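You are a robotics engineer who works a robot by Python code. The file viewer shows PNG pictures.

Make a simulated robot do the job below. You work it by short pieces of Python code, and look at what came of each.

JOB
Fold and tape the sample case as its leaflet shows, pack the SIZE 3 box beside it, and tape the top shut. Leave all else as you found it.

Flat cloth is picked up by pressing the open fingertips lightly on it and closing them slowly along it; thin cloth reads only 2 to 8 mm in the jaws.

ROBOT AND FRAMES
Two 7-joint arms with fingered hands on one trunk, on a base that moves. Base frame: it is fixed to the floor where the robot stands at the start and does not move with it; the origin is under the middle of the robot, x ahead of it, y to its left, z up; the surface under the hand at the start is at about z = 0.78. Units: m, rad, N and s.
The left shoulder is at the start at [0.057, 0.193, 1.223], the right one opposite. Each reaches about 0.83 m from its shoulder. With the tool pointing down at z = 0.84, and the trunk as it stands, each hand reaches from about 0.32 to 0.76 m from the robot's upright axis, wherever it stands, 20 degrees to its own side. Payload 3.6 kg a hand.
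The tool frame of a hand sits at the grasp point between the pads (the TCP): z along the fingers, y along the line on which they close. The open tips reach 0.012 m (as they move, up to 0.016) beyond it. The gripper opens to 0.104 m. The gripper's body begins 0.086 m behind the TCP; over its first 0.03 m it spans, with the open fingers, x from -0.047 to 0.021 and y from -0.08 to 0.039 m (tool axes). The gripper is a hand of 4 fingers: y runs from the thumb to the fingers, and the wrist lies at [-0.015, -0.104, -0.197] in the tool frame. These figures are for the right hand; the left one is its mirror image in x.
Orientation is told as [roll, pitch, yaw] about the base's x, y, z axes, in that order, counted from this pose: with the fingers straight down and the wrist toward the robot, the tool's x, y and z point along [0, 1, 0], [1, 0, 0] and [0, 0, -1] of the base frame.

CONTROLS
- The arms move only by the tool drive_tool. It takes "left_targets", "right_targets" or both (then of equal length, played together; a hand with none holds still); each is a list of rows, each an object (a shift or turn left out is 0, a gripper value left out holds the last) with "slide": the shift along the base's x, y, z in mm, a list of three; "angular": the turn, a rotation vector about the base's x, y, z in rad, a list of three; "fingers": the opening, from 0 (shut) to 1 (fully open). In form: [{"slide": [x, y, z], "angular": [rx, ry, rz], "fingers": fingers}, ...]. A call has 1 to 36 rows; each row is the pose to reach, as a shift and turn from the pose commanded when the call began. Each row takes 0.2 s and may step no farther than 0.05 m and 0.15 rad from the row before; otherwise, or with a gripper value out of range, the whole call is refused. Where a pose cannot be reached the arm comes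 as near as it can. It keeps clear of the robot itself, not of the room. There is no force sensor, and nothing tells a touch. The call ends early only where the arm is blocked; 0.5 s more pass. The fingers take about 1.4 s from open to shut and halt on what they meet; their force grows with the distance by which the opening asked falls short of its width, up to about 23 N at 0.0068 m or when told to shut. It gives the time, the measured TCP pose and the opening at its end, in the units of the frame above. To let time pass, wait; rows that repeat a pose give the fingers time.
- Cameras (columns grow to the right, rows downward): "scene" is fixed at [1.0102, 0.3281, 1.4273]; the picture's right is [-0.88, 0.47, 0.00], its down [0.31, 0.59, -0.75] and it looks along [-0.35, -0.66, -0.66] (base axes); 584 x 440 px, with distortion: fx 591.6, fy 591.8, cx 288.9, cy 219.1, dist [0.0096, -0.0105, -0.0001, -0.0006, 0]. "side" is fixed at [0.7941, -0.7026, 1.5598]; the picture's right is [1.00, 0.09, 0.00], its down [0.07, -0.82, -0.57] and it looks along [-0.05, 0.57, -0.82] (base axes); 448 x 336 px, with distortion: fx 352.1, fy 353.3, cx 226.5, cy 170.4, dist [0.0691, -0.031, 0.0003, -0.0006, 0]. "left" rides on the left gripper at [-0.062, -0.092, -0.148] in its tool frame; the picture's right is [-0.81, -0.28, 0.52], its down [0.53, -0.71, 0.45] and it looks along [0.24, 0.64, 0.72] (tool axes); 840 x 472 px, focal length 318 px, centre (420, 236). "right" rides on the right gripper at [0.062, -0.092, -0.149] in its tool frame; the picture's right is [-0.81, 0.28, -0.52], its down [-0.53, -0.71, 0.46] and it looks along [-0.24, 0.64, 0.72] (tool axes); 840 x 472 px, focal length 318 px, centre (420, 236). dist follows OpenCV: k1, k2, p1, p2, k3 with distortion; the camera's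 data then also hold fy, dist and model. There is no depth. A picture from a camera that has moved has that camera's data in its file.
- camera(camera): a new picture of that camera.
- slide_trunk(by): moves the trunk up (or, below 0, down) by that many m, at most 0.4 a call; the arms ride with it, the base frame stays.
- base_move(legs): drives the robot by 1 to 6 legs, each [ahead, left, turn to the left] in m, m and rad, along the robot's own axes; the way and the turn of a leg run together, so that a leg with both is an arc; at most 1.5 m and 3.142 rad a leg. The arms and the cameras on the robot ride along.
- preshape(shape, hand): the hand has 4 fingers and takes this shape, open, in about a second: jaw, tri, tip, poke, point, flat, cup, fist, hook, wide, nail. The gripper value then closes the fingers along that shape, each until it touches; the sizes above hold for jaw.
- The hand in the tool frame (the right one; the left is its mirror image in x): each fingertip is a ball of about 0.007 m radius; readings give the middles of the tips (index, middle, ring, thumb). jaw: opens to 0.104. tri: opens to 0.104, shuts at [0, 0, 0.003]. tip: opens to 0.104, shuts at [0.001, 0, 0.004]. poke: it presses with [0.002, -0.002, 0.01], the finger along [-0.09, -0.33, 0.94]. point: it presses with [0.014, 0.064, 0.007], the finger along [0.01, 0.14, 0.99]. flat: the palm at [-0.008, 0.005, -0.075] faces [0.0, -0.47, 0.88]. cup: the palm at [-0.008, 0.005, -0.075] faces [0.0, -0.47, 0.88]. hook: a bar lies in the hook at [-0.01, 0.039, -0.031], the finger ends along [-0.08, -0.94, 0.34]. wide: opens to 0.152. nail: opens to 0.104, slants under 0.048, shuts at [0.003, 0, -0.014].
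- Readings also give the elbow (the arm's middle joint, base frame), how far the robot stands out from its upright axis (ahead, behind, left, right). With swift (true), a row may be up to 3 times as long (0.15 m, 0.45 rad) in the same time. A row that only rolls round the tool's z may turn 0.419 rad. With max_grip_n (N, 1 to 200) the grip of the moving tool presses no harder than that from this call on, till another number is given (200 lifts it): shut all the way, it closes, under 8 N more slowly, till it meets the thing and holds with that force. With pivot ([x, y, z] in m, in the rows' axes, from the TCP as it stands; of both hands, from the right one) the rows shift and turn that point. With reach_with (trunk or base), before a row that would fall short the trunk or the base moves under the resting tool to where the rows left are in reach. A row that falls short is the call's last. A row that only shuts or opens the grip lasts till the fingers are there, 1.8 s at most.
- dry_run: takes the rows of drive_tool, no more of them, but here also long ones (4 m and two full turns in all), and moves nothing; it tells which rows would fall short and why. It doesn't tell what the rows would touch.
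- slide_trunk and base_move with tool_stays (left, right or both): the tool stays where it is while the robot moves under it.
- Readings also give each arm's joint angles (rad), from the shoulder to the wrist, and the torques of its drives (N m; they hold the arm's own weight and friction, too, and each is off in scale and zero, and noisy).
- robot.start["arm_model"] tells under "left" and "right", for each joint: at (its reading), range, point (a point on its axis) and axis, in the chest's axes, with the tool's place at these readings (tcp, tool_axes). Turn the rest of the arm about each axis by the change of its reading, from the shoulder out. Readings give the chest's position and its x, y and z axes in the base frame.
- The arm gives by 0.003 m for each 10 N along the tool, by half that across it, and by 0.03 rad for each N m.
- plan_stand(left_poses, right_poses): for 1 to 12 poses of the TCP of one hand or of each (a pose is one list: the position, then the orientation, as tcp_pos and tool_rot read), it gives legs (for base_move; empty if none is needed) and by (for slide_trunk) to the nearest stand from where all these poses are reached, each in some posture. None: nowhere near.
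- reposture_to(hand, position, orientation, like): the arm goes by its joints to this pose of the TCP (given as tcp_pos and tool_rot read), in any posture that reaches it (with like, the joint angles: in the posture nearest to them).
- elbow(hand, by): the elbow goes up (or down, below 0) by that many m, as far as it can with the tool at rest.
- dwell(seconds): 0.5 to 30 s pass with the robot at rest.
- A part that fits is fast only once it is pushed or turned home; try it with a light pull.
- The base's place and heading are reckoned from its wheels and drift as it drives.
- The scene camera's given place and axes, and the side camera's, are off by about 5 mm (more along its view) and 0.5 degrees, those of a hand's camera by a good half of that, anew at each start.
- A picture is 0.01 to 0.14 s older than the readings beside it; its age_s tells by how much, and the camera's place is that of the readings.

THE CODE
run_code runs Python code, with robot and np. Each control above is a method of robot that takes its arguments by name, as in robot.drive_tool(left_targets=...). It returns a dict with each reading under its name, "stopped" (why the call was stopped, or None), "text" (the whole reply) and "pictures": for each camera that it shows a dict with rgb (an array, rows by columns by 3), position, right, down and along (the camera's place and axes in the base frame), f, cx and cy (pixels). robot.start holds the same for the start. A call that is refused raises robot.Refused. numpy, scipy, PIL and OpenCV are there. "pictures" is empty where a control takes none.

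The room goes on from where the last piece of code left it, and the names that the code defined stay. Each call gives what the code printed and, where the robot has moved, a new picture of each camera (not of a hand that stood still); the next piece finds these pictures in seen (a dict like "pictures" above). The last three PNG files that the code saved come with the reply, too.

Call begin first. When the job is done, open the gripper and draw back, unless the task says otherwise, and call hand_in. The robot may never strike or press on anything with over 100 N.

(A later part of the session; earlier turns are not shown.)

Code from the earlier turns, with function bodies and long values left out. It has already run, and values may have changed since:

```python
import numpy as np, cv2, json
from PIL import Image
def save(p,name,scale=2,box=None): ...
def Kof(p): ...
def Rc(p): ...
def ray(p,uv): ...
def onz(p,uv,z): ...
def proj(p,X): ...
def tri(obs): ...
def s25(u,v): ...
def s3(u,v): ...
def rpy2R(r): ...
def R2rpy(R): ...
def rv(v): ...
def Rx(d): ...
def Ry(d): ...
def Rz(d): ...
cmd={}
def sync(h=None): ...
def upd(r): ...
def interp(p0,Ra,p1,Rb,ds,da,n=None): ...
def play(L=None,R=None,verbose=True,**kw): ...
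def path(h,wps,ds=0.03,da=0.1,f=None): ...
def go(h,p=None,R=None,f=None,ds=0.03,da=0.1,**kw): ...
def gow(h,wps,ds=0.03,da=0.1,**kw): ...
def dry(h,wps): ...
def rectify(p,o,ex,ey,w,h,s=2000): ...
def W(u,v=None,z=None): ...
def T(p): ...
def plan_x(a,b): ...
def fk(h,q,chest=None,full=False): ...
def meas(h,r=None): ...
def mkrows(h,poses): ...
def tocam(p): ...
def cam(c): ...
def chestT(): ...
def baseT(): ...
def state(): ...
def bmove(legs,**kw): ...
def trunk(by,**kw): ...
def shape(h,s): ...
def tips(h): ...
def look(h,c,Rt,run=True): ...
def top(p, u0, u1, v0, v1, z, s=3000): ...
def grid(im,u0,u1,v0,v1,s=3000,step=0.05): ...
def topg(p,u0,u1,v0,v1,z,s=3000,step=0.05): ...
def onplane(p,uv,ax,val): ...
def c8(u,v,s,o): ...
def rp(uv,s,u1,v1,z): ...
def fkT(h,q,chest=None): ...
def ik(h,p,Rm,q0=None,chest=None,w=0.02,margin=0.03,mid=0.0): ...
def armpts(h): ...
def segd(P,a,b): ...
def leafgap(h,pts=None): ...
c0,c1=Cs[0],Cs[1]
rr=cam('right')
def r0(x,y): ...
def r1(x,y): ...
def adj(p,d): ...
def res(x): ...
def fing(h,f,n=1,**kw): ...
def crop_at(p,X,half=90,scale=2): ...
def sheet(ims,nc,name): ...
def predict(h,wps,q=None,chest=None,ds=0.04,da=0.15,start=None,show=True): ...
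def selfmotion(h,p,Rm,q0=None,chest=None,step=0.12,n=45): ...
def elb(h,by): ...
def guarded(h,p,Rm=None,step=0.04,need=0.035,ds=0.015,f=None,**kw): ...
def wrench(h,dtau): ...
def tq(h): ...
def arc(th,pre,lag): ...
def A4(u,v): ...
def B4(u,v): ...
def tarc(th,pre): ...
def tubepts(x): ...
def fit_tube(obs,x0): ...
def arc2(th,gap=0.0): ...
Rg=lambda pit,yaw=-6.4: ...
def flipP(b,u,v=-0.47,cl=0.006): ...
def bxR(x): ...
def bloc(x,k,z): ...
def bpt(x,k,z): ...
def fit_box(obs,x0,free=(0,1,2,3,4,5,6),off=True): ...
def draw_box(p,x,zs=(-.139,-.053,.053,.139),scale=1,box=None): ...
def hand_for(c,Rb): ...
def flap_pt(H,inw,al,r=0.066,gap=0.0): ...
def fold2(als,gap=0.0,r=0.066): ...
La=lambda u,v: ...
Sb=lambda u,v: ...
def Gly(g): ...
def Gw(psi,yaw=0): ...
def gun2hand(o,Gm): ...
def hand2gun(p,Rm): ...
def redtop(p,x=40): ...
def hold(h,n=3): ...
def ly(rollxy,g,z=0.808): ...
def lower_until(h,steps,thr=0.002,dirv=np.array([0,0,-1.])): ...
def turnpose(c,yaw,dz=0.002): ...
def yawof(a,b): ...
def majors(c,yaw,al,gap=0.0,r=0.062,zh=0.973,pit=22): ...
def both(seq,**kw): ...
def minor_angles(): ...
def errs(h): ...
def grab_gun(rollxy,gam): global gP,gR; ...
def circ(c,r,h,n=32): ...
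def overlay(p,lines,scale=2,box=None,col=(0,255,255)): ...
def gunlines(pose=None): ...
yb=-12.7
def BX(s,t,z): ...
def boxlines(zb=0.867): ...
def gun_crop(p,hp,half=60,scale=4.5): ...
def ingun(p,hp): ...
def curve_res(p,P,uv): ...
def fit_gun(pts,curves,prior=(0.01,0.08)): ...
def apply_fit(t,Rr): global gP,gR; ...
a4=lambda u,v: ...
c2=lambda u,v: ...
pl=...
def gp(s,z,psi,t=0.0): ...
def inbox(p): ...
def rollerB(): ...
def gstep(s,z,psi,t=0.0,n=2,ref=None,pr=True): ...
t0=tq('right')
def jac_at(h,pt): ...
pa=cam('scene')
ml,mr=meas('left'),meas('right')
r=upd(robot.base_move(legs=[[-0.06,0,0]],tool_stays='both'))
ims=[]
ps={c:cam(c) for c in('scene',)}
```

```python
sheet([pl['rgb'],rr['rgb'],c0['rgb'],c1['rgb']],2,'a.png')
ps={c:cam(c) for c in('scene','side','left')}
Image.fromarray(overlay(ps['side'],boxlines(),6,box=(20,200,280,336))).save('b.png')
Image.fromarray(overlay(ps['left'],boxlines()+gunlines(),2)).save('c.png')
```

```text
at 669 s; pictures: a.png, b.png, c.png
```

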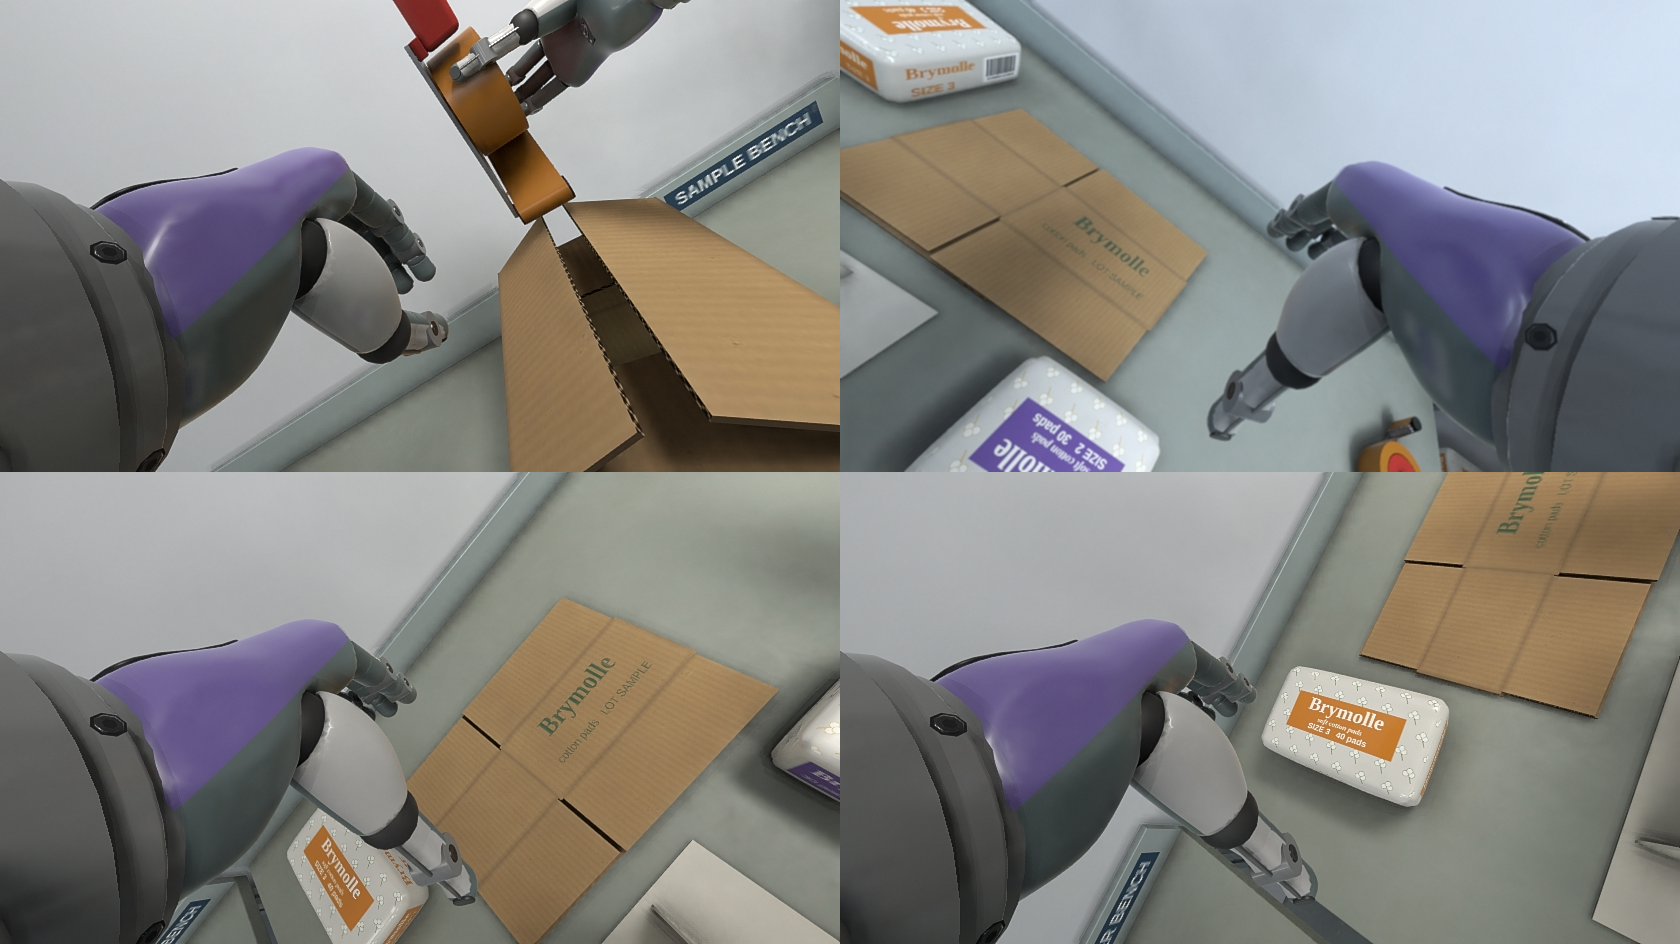

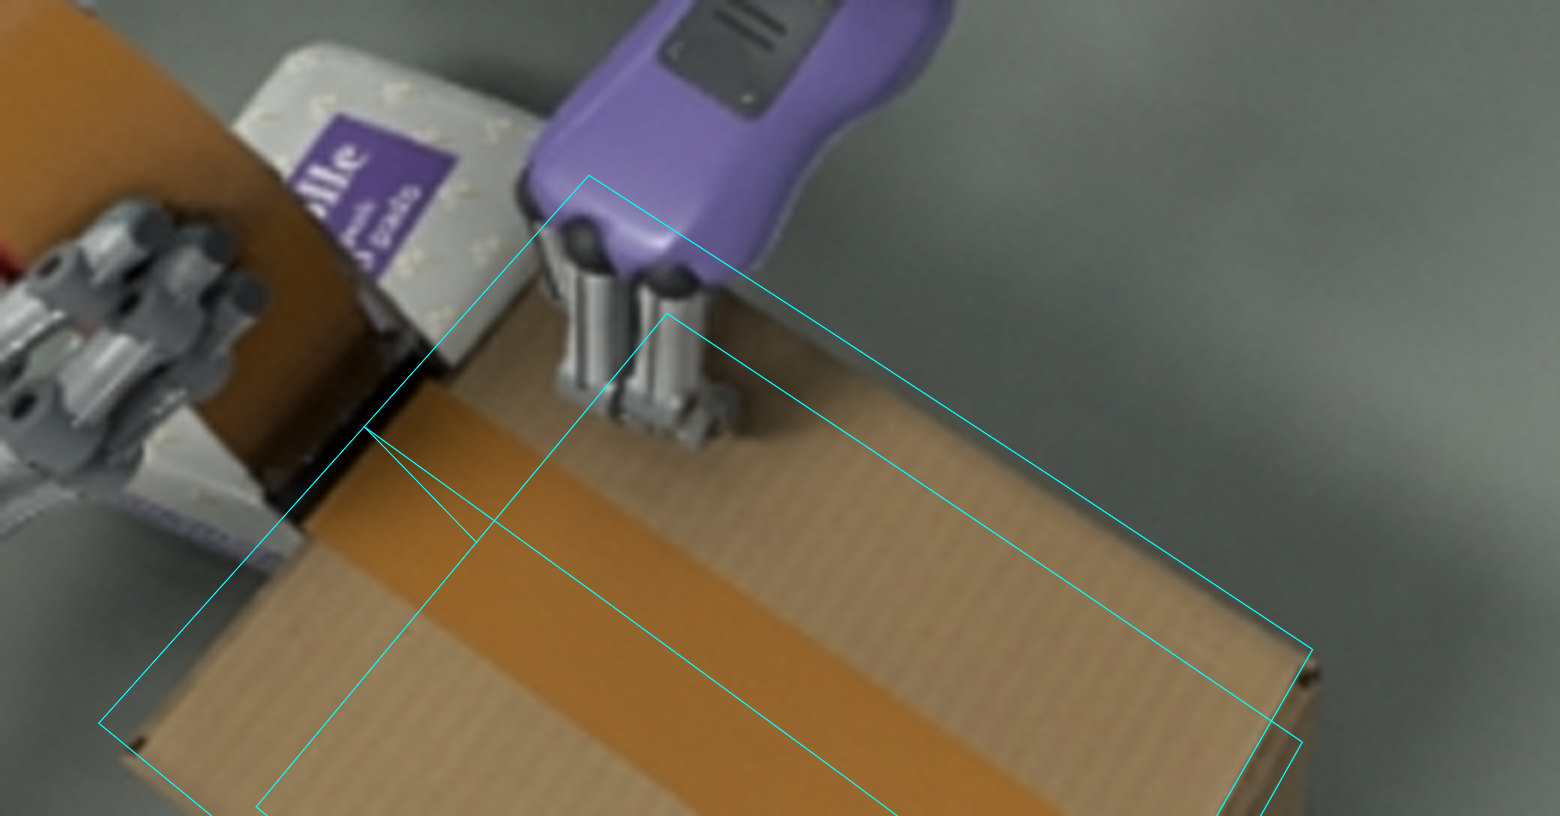

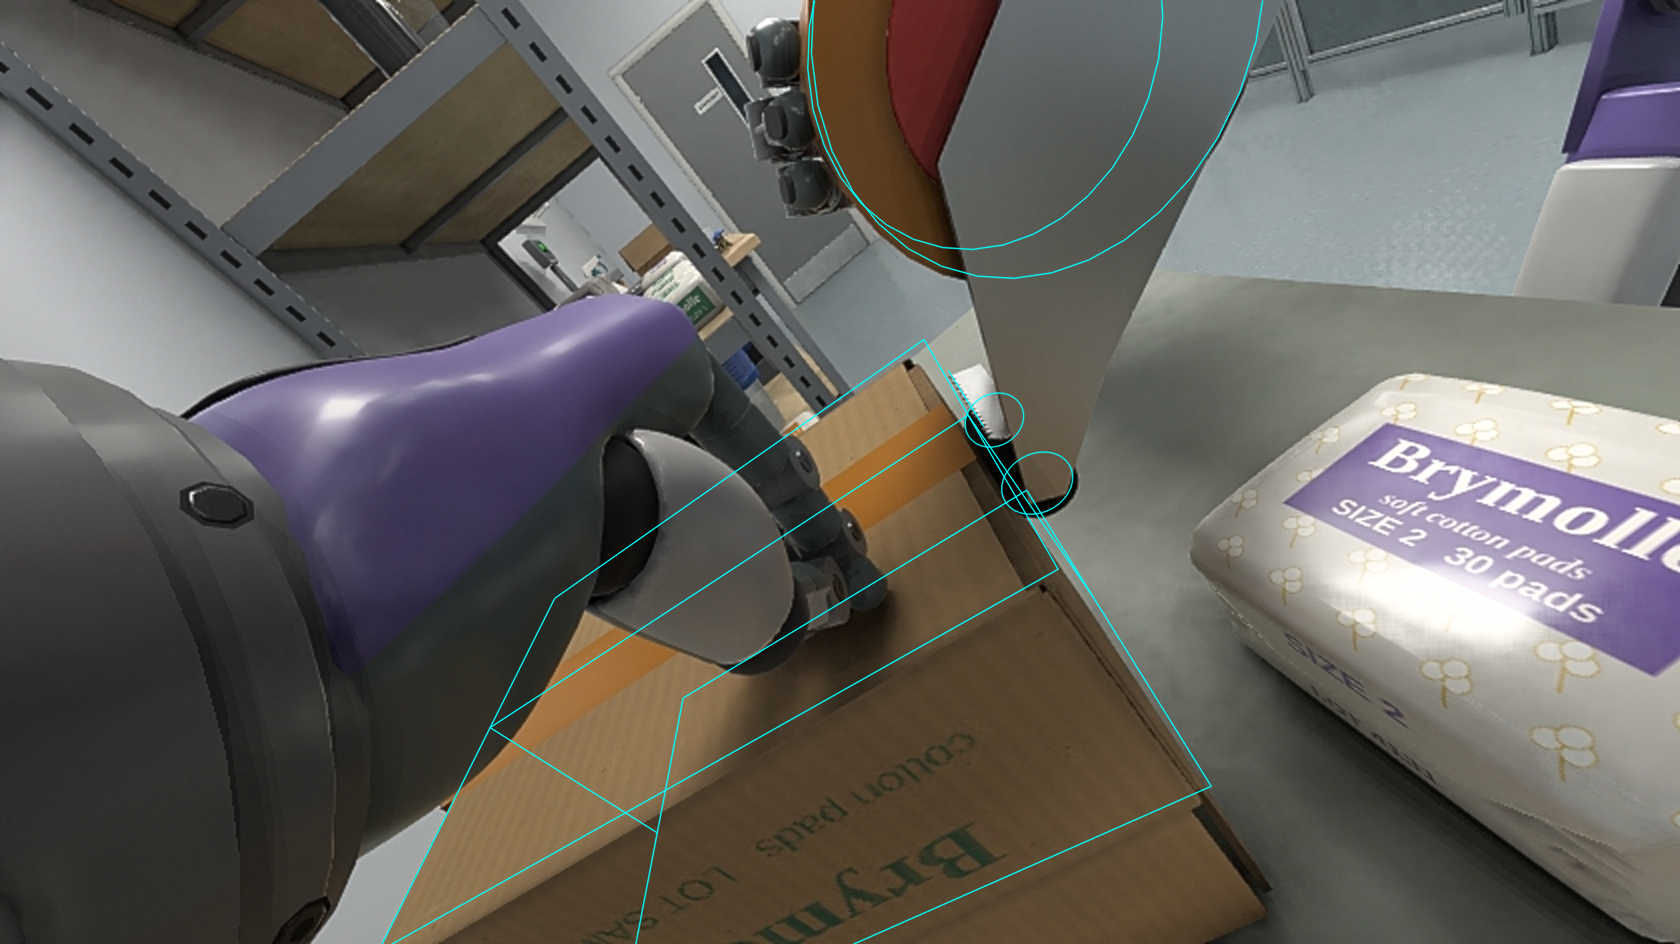

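```python
def bp(p,px,z,sc=1,off=(0,0)): return onz(p,((np.array(px)+.5)/sc-.5+off),z)
print('side NR',inbox(bp(ps['side'],(122,758),0.972,6,(20,200))),'FL',inbox(bp(ps['side'],(1320,668),0.972,6,(20,200))))
print('left NR',inbox(bp(ps['left'],(915,360),0.972,2)),'NL',inbox(bp(ps['left'],(1050,590),0.972,2)),'FR',inbox(bp(ps['left'],(440,808),0.972,2)))
for n,px in dict(FR=(368,115),FL=(283,385),NL=(1217,372)).items(): print('scene',n,inbox(bp(ps['scene'],px,0.972,6,(100,0))))
for n,px in dict(FR=(412,105),FL=(302,372),NL=(1232,372)).items(): print('scene before',n,inbox(bp(ps['scene'],px,0.972,6,(100,0))))
J=jac_at('right',hand2gun(*meas('right'))[0]); print('tau per N pushing +s',(J@(Rz(yb)@[1,0,0])).round(3),'down',(J@[0,0,-1]).round(3))
```

```text
side NR [-0.1178 -0.0928  0.972 ] FL [0.1319 0.0877 0.972 ]
left NR [-0.1194 -0.0813  0.972 ] NL [-0.1237  0.0917  0.972 ] FR [0.1438 0.0308 0.972 ]
scene FR [ 0.1382 -0.0843  0.972 ]
scene FL [0.1333 0.0926 0.972 ]
scene NL [-0.1205  0.0837  0.972 ]
scene before FR [ 0.1258 -0.0919  0.972 ]
scene before FL [0.1294 0.0851 0.972 ]
scene before NL [-0.1246  0.0837  0.972 ]
tau per N pushing +s [ 0.267  0.327  0.271 -0.386  0.012  0.153 -0.093] down [-0.418  0.141 -0.431 -0.24   0.171 -0.127  0.012]
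at 669 s; pictures: none, as the robot has not moved
```

```python
nw=BX(-0.1215,0.002,0); yb=yb+1.7; cb=nw+Rz(yb)@np.array([0.128,0,0]); print(cb,yb,rollerB())
lower_until('left',[0.0015,0.003],thr=0.0065)
ims=[]
t1=tq('right')
for s,z in [(-0.138,0.957),(-0.136,0.958),(-0.1355,0.952),(-0.1355,0.944),(-0.1355,0.936)]:
    gstep(s,z,57,t=0.0,ref=t1,n=1)
    q=cam('left'); ims.append(overlay(q,gunlines(),3,box=(420,160,620,360)))
sheet(ims,3,'b.png')
ps={c:cam(c) for c in('scene',)}
Image.fromarray(overlay(ps['scene'],gunlines()+boxlines(),6,box=(100,0,360,170))).save('a.png')
```

```text
[ 0.7721 -0.3948  0.    ] -11.0 [-0.1412  0.0003  0.9536]
   0.0015 0.0057 [ 0.6 -0.  -1.5]
   0.003 0.0071 [ 0.5  0.2 -2.8]
s-0.138 z0.957 psi57 roller err [-2.7  1.7 -0.4] dtq [ 0.05 -0.11  0.35 -1.35  0.1   0.08 -0.06] op 0.1015
s-0.136 z0.958 psi57 roller err [-2.3  1.1 -1. ] dtq [ 0.57  0.95  0.3  -1.08  0.08  0.14 -0.02] op 0.1016
s-0.136 z0.952 psi57 roller err [-1.9  0.5 -0.9] dtq [-0.03  0.32  0.35 -1.81  0.32  0.28 -0.08] op 0.1016
s-0.136 z0.944 psi57 roller err [-1.   1.1  0.4] dtq [ 0.2   0.27 -0.14 -1.17  0.28  0.2  -0.07] op 0.1016
s-0.136 z0.936 psi57 roller err [-2.8  1.4 -0.4] dtq [ 0.07  0.12 -0.03 -1.4   0.33  0.4  -0.06] op 0.1016
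at 674 s; pictures: scene, right, side, b.png, a.png
```

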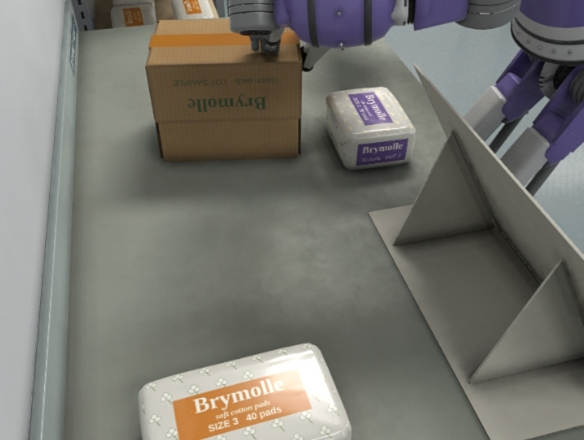

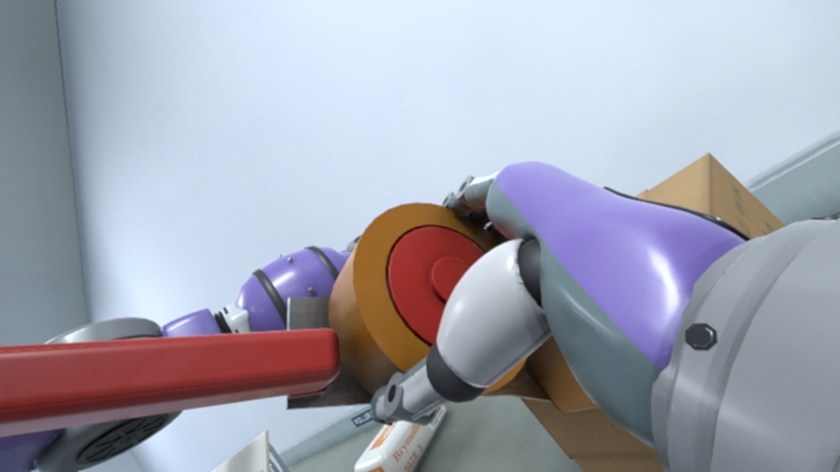

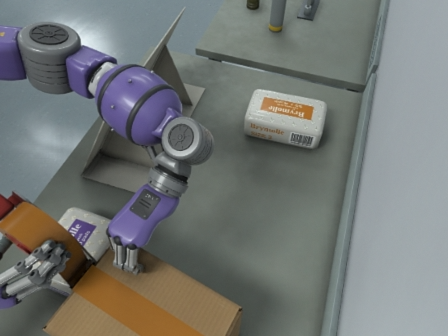

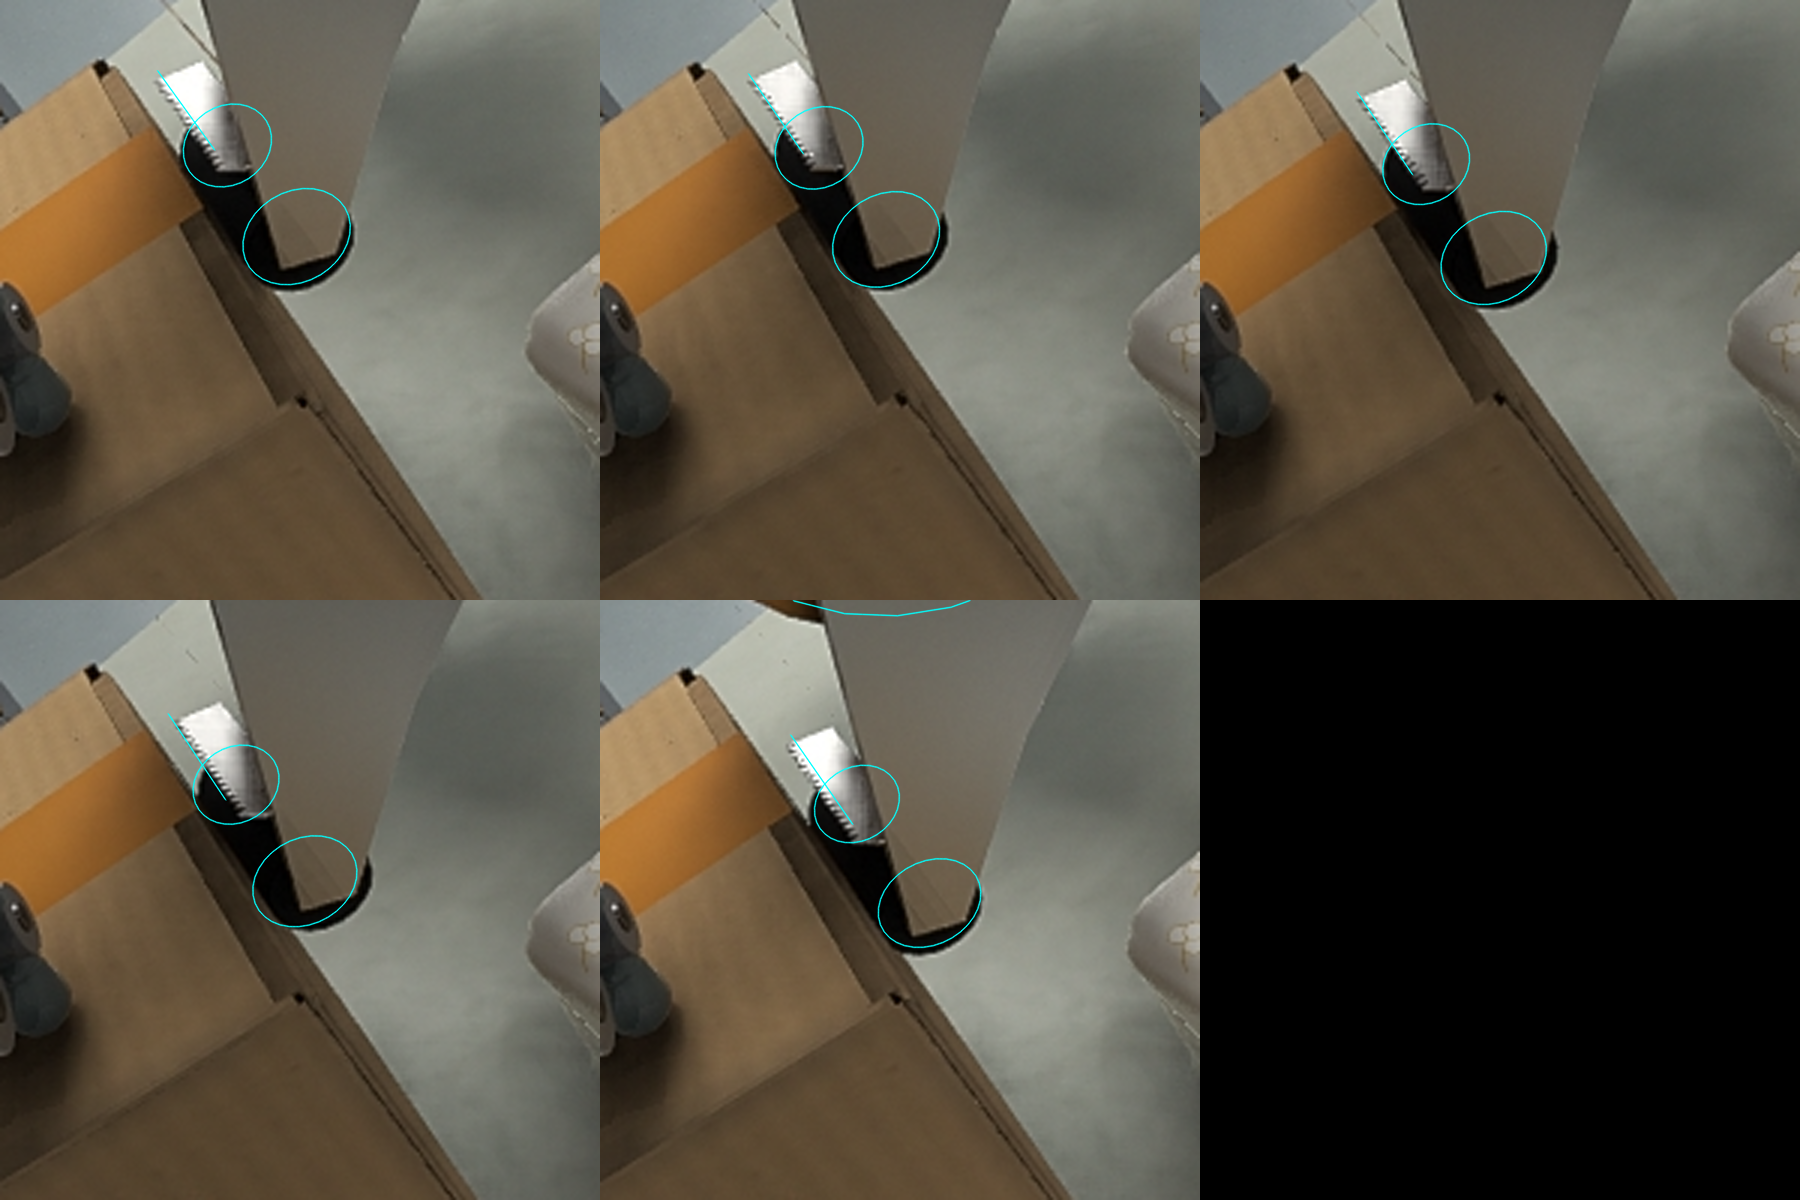

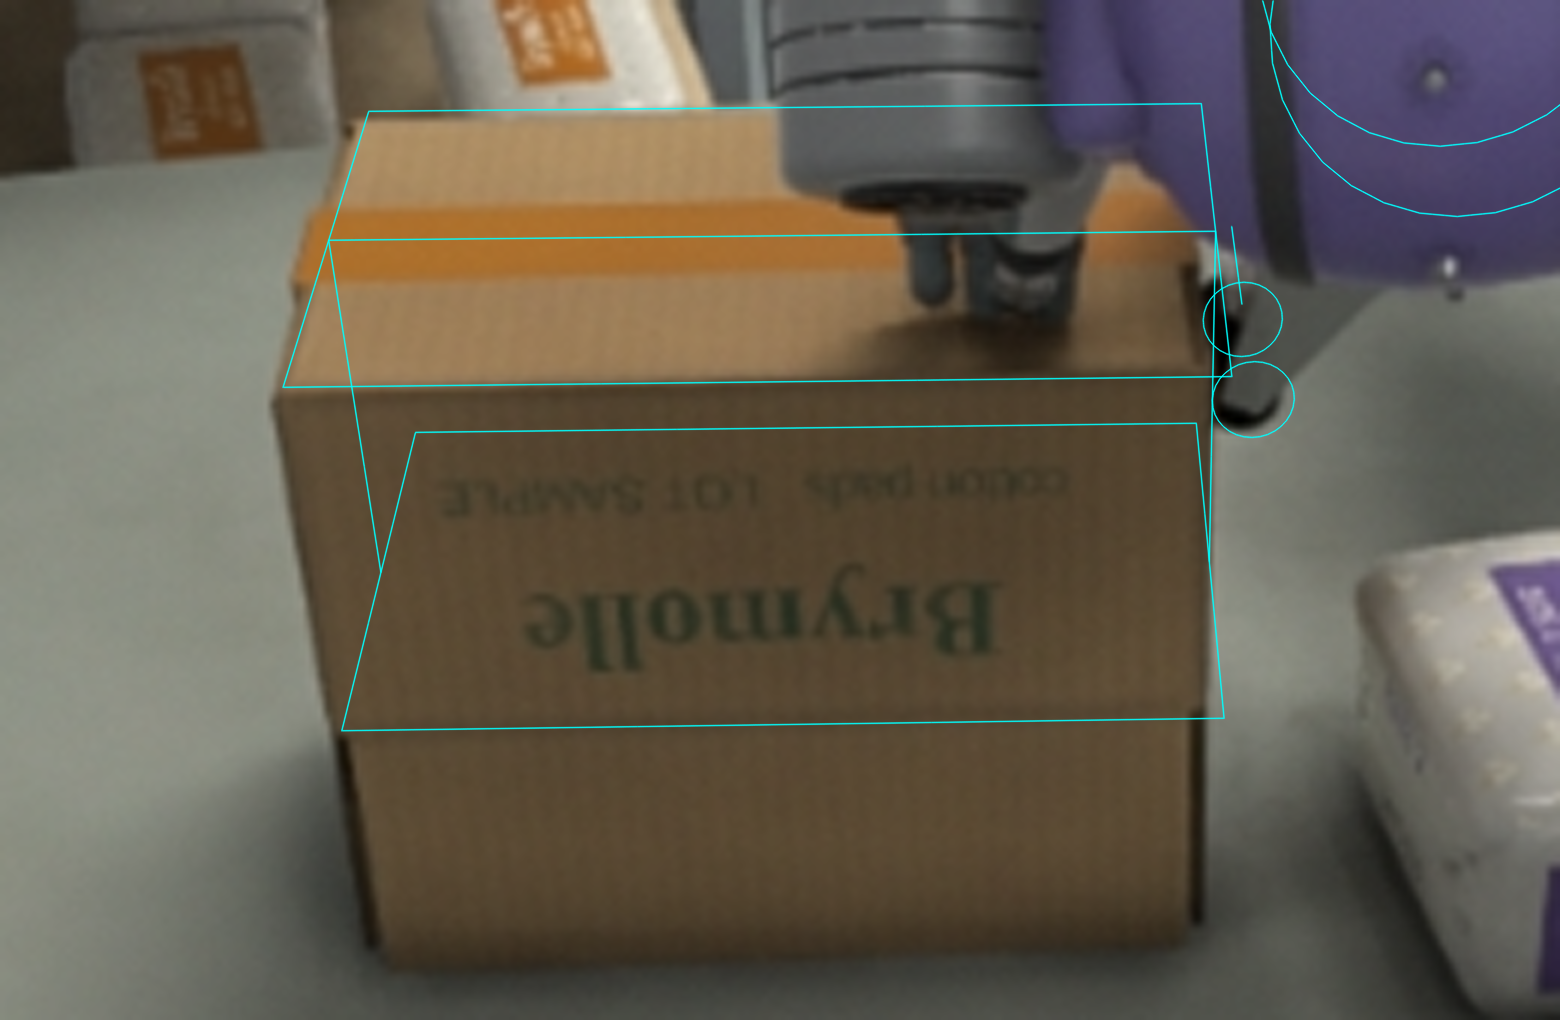

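```python
nw=BX(-0.125,0.0,0); yb=yb+1.3; cb=nw+Rz(yb)@np.array([0.128,0,0]); print(cb,yb,rollerB())
ims=[]
for s,z,psi in [(-0.143,0.936,57),(-0.146,0.932,56),(-0.146,0.922,54),(-0.146,0.912,52),(-0.146,0.904,50)]:
    gstep(s,z,psi,t=0.0,ref=t1,n=2)
    q=cam('left'); ims.append(overlay(q,gunlines(),3,box=(420,160,620,360)))
ims.append(overlay(q,gunlines()+boxlines(),3,box=(420,160,620,360)))
sheet(ims,3,'b.png')
ps={c:cam(c) for c in('scene','right')}
Image.fromarray(overlay(ps['scene'],gunlines()+boxlines(),6,box=(100,0,360,170))).save('a.png')
```

```text
[ 0.7755 -0.3925  0.    ] -9.7 [-0.1412  0.0017  0.9356]
s-0.143 z0.936 psi57 roller err [ 1.2 -0.  -0.8] dtq [ 0.12  0.08 -0.96  0.07  0.16  0.09  0.04] op 0.1017
s-0.146 z0.932 psi56 roller err [ 1.  -1.1  0.4] dtq [-0.15 -1.23 -1.12  0.27  0.13 -0.27  0.06] op 0.1017
s-0.146 z0.922 psi54 roller err [ 1.3 -0.7  1.5] dtq [-0.26 -0.3  -1.18  1.07  0.24 -0.34  0.14] op 0.1015
s-0.146 z0.912 psi52 roller err [0.7 0.9 1.7] dtq [-0.28 -1.51 -1.15  1.04  0.2  -0.25  0.1 ] op 0.1015
s-0.146 z0.904 psi50 roller err [1.5 1.2 2.3] dtq [-0.45 -0.27 -1.34  1.3   0.16 -0.25  0.16] op 0.1015
at 679 s; pictures: scene, right, side, b.png, a.png
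```

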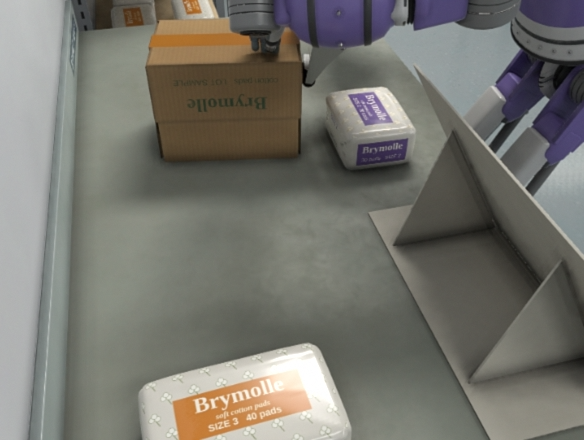

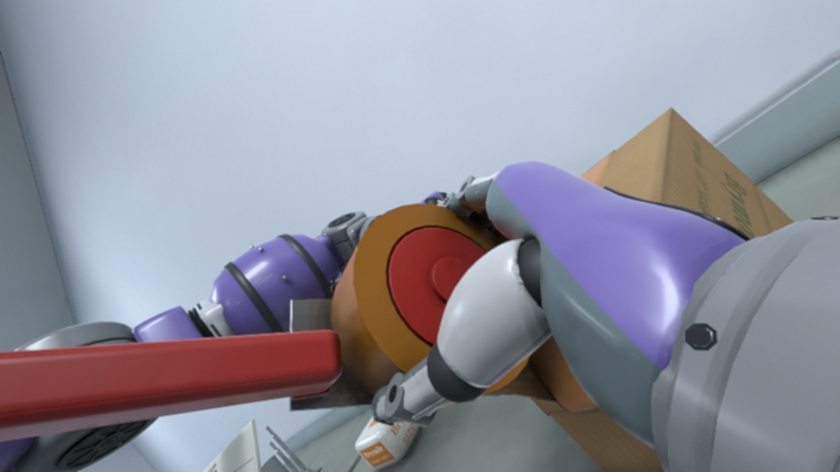

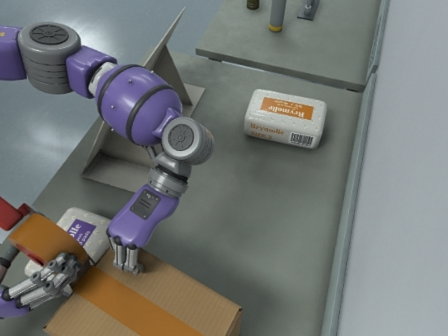

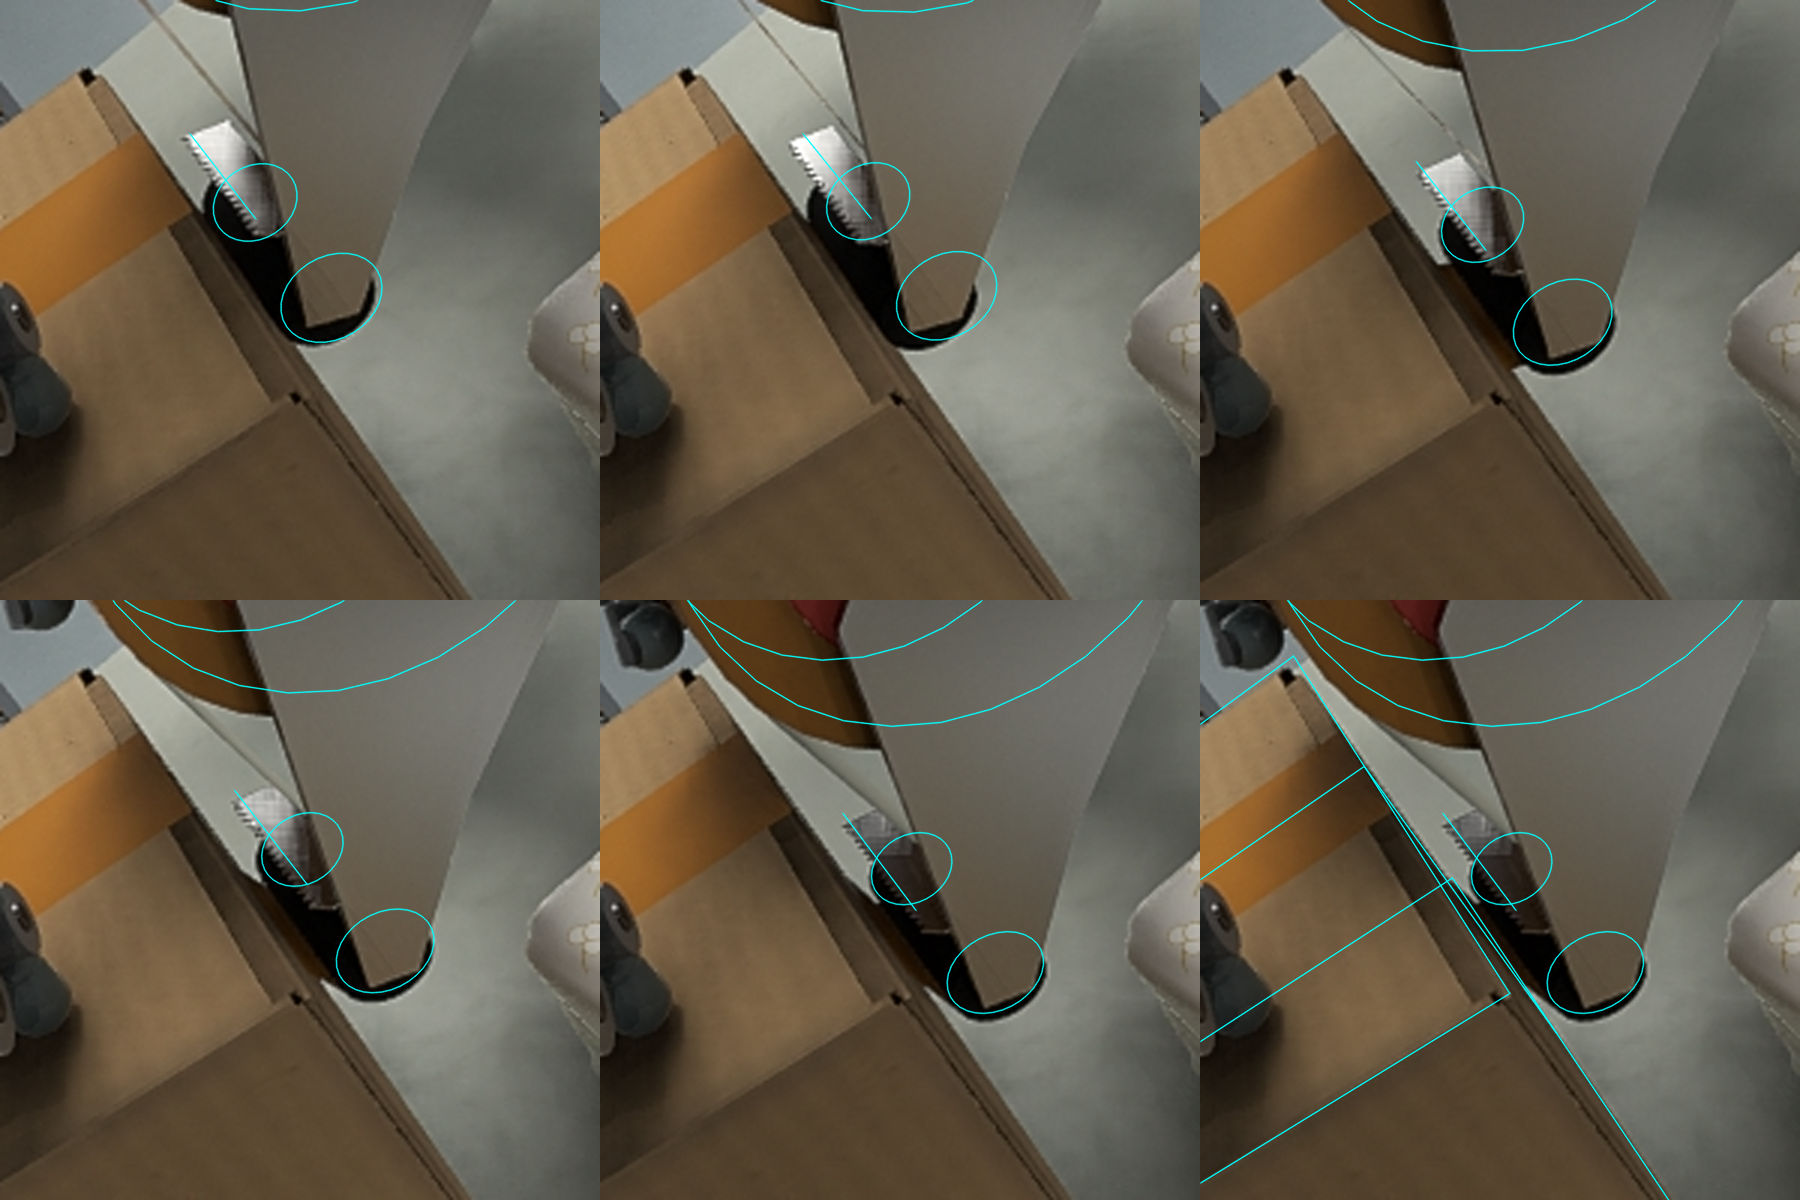

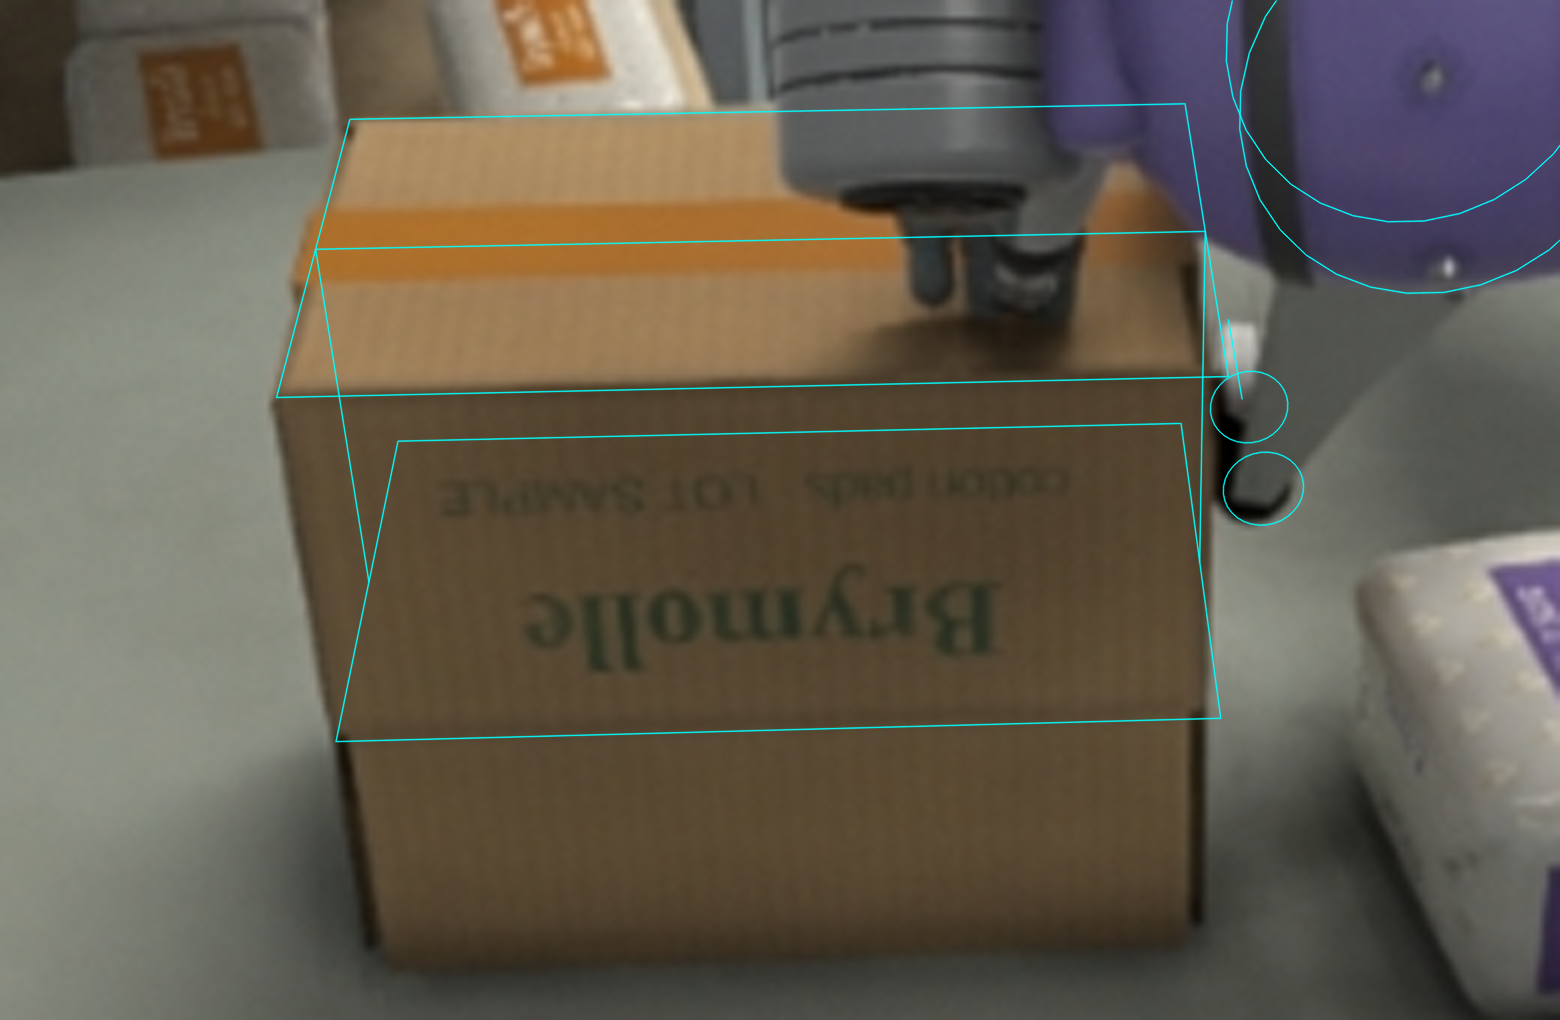

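```python
o,Gm=hand2gun(*meas('right')); tg=(tips('right')-o)@Gm; print('tips in gun',tg.round(3))
def clr(s,z,psi):
    G=Gw(psi,0); o=np.array([s,0,z]); bl=o+G@[-0.013,0.027,0]; rc=o+G@[-0.1077,0.06,0]; tp=o+tg@G.T
    dc=lambda p: np.hypot(min(p[0]+0.126,0),max(p[2]-0.975,0))
    print(s,z,psi,'blade',bl[[0,2]].round(4),'roll gap',round(dc(rc)-0.055,4),'tips gap',[round(dc(p)-0.008,3) for p in tp])
for a in [(-0.146,0.904,50),(-0.146,0.902,42),(-0.146,0.901,36),(-0.146,0.901,30),(-0.148,0.902,25),(-0.150,0.905,20),(-0.153,0.91,10)]: clr(*a)
q=cam('left'); Image.fromarray(overlay(q,[],7,box=(440,170,600,330))).save('b.png')
for px in [(420+(848-600)/3,160+(878-600)/3),(420+(878-600)/3,160+(903-600)/3),(420+(925-600)/3,160+(985-600)/3)]:
    print([inbox(onplane(q,px,BX(0,t,0),Rz(yb)@[0,1,0])).round(4) for t in(-0.024,0.024)])
```

```text
tips in gun [[-0.083  0.119 -0.003]
 [-0.069  0.108 -0.007]
 [-0.055  0.101 -0.005]
 [-0.137  0.014 -0.008]]
-0.146 0.904 50 blade [-0.1386  0.933 ] roll gap 0.0227 tips gap [np.float64(0.066), np.float64(0.049), np.float64(0.034), np.float64(0.111)]
-0.146 0.902 42 blade [-0.1346  0.9297] roll gap 0.0119 tips gap [np.float64(0.06), np.float64(0.043), np.float64(0.028), np.float64(0.1)]
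-0.146 0.901 36 blade [-0.1318  0.9274] roll gap 0.0046 tips gap [np.float64(0.055), np.float64(0.038), np.float64(0.022), np.float64(0.092)]
-0.146 0.901 30 blade [-0.1291  0.9258] roll gap -0.0011 tips gap [np.float64(0.049), np.float64(0.032), np.float64(0.016), np.float64(0.084)]
-0.148 0.902 25 blade [-0.129   0.9252] roll gap -0.0033 tips gap [np.float64(0.044), np.float64(0.027), np.float64(0.012), np.float64(0.08)]
-0.15 0.905 20 blade [-0.1291  0.9265] roll gap -0.0031 tips gap [np.float64(0.04), np.float64(0.024), np.float64(0.008), np.float64(0.078)]
-0.153 0.91 10 blade [-0.1287  0.9275] roll gap -0.0035 tips gap [np.float64(0.029), np.float64(0.014), np.float64(-0.001), np.float64(0.073)]
Traceback (most recent call last):
  File "code111", line 10, in <module>
    print([inbox(onplane(q,px,BX(0,t,0),Rz(yb)@[0,1,0])).round(4) for t in(-0.024,0.024)])
                 ~~~~~~~^^^^^^^^^^^^^^^^^^^^^^^^^^^^^^^
  File "code12", line 3, in onplane
    o,v=ray(p,uv); return o+v*(val-o[ax])/v[ax]
                                   ~^^^^
IndexError: arrays used as indices must be of integer (or boolean) type
at 679 s; pictures: b.png
```

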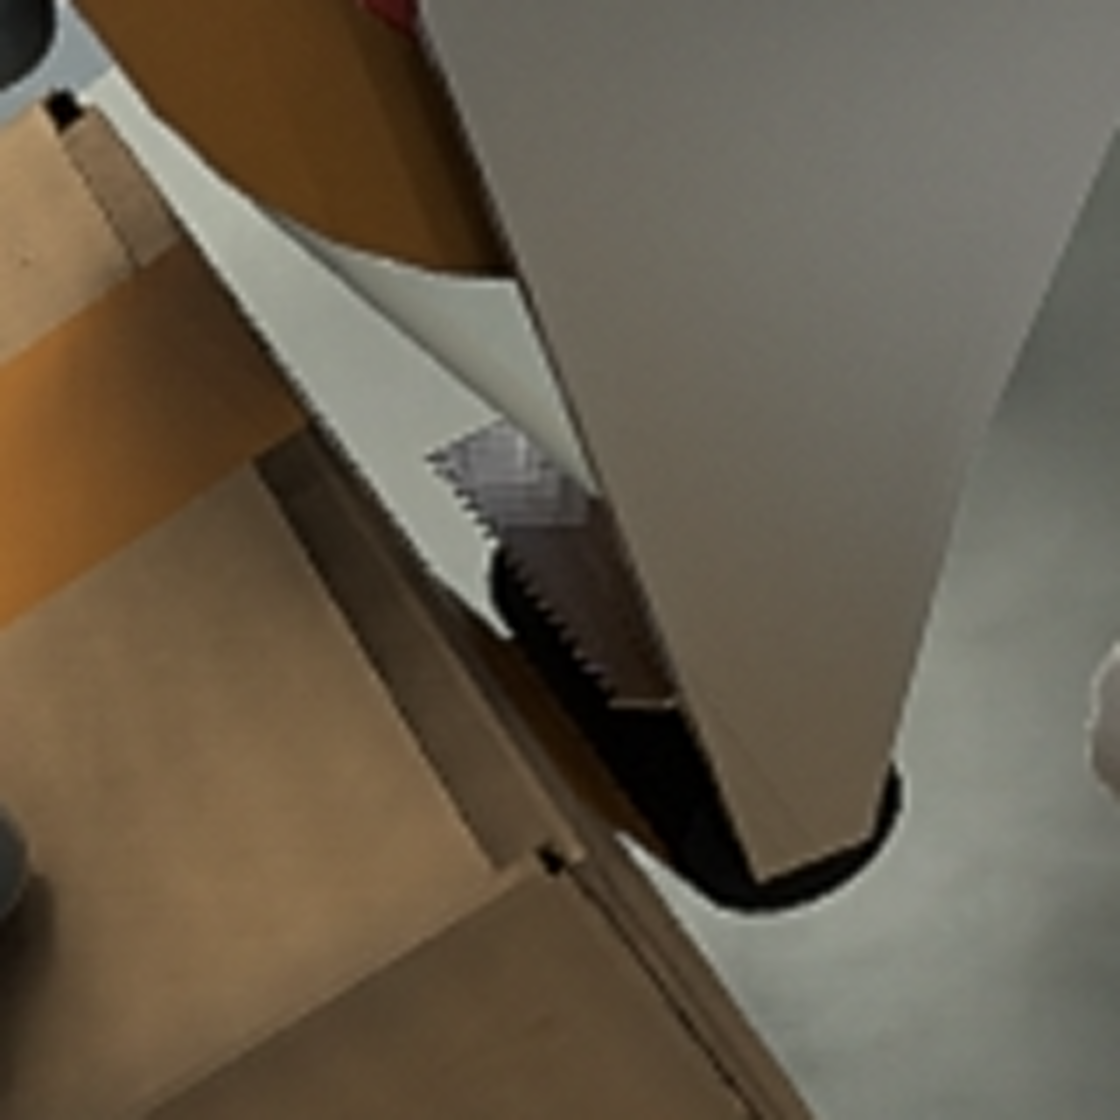

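```python
def onpl(p,px,P0,n):
    o,v=ray(p,px); return o+v*((np.array(P0)-o)@n)/(v@n)
ims=[]
for s,z,psi in [(-0.146,0.903,45),(-0.146,0.902,41),(-0.146,0.901,37),(-0.146,0.901,34),(-0.146,0.902,31)]:
    gstep(s,z,psi,t=0.0,ref=t1,n=2)
    q=cam('left'); ims.append(overlay(q,[],4,box=(445,175,595,325)))
ims.append(overlay(q,gunlines()+boxlines(),4,box=(445,175,595,325)))
sheet(ims,3,'b.png')
ps={c:cam(c) for c in('scene','right')}
Image.fromarray(overlay(ps['scene'],[],8,box=(220,0,380,130))).save('a.png')
```

```text
s-0.146 z0.903 psi45 roller err [0.2 1.6 3. ] dtq [-0.26 -1.21 -1.01  0.4   0.23 -0.46  0.15] op 0.1015
s-0.146 z0.902 psi41 roller err [ 1.5 -0.4  1.6] dtq [ 0.19 -1.16 -0.41  0.82  0.17 -0.52  0.15] op 0.1016
s-0.146 z0.901 psi37 roller err [-1.4  1.   2.5] dtq [-0.16  1.07 -0.88 -2.07  0.87 -0.43  0.03] op 0.1015
s-0.146 z0.901 psi34 roller err [-1.6  1.1  3. ] dtq [-0.13  1.61 -1.13 -3.44  0.94 -0.44  0.01] op 0.102
s-0.146 z0.902 psi31 roller err [-3.2 -0.   3. ] dtq [ 0.24  2.54 -0.95 -4.25  1.08 -0.14 -0.06] op 0.1013
at 683 s; pictures: scene, right, side, b.png, a.png
```

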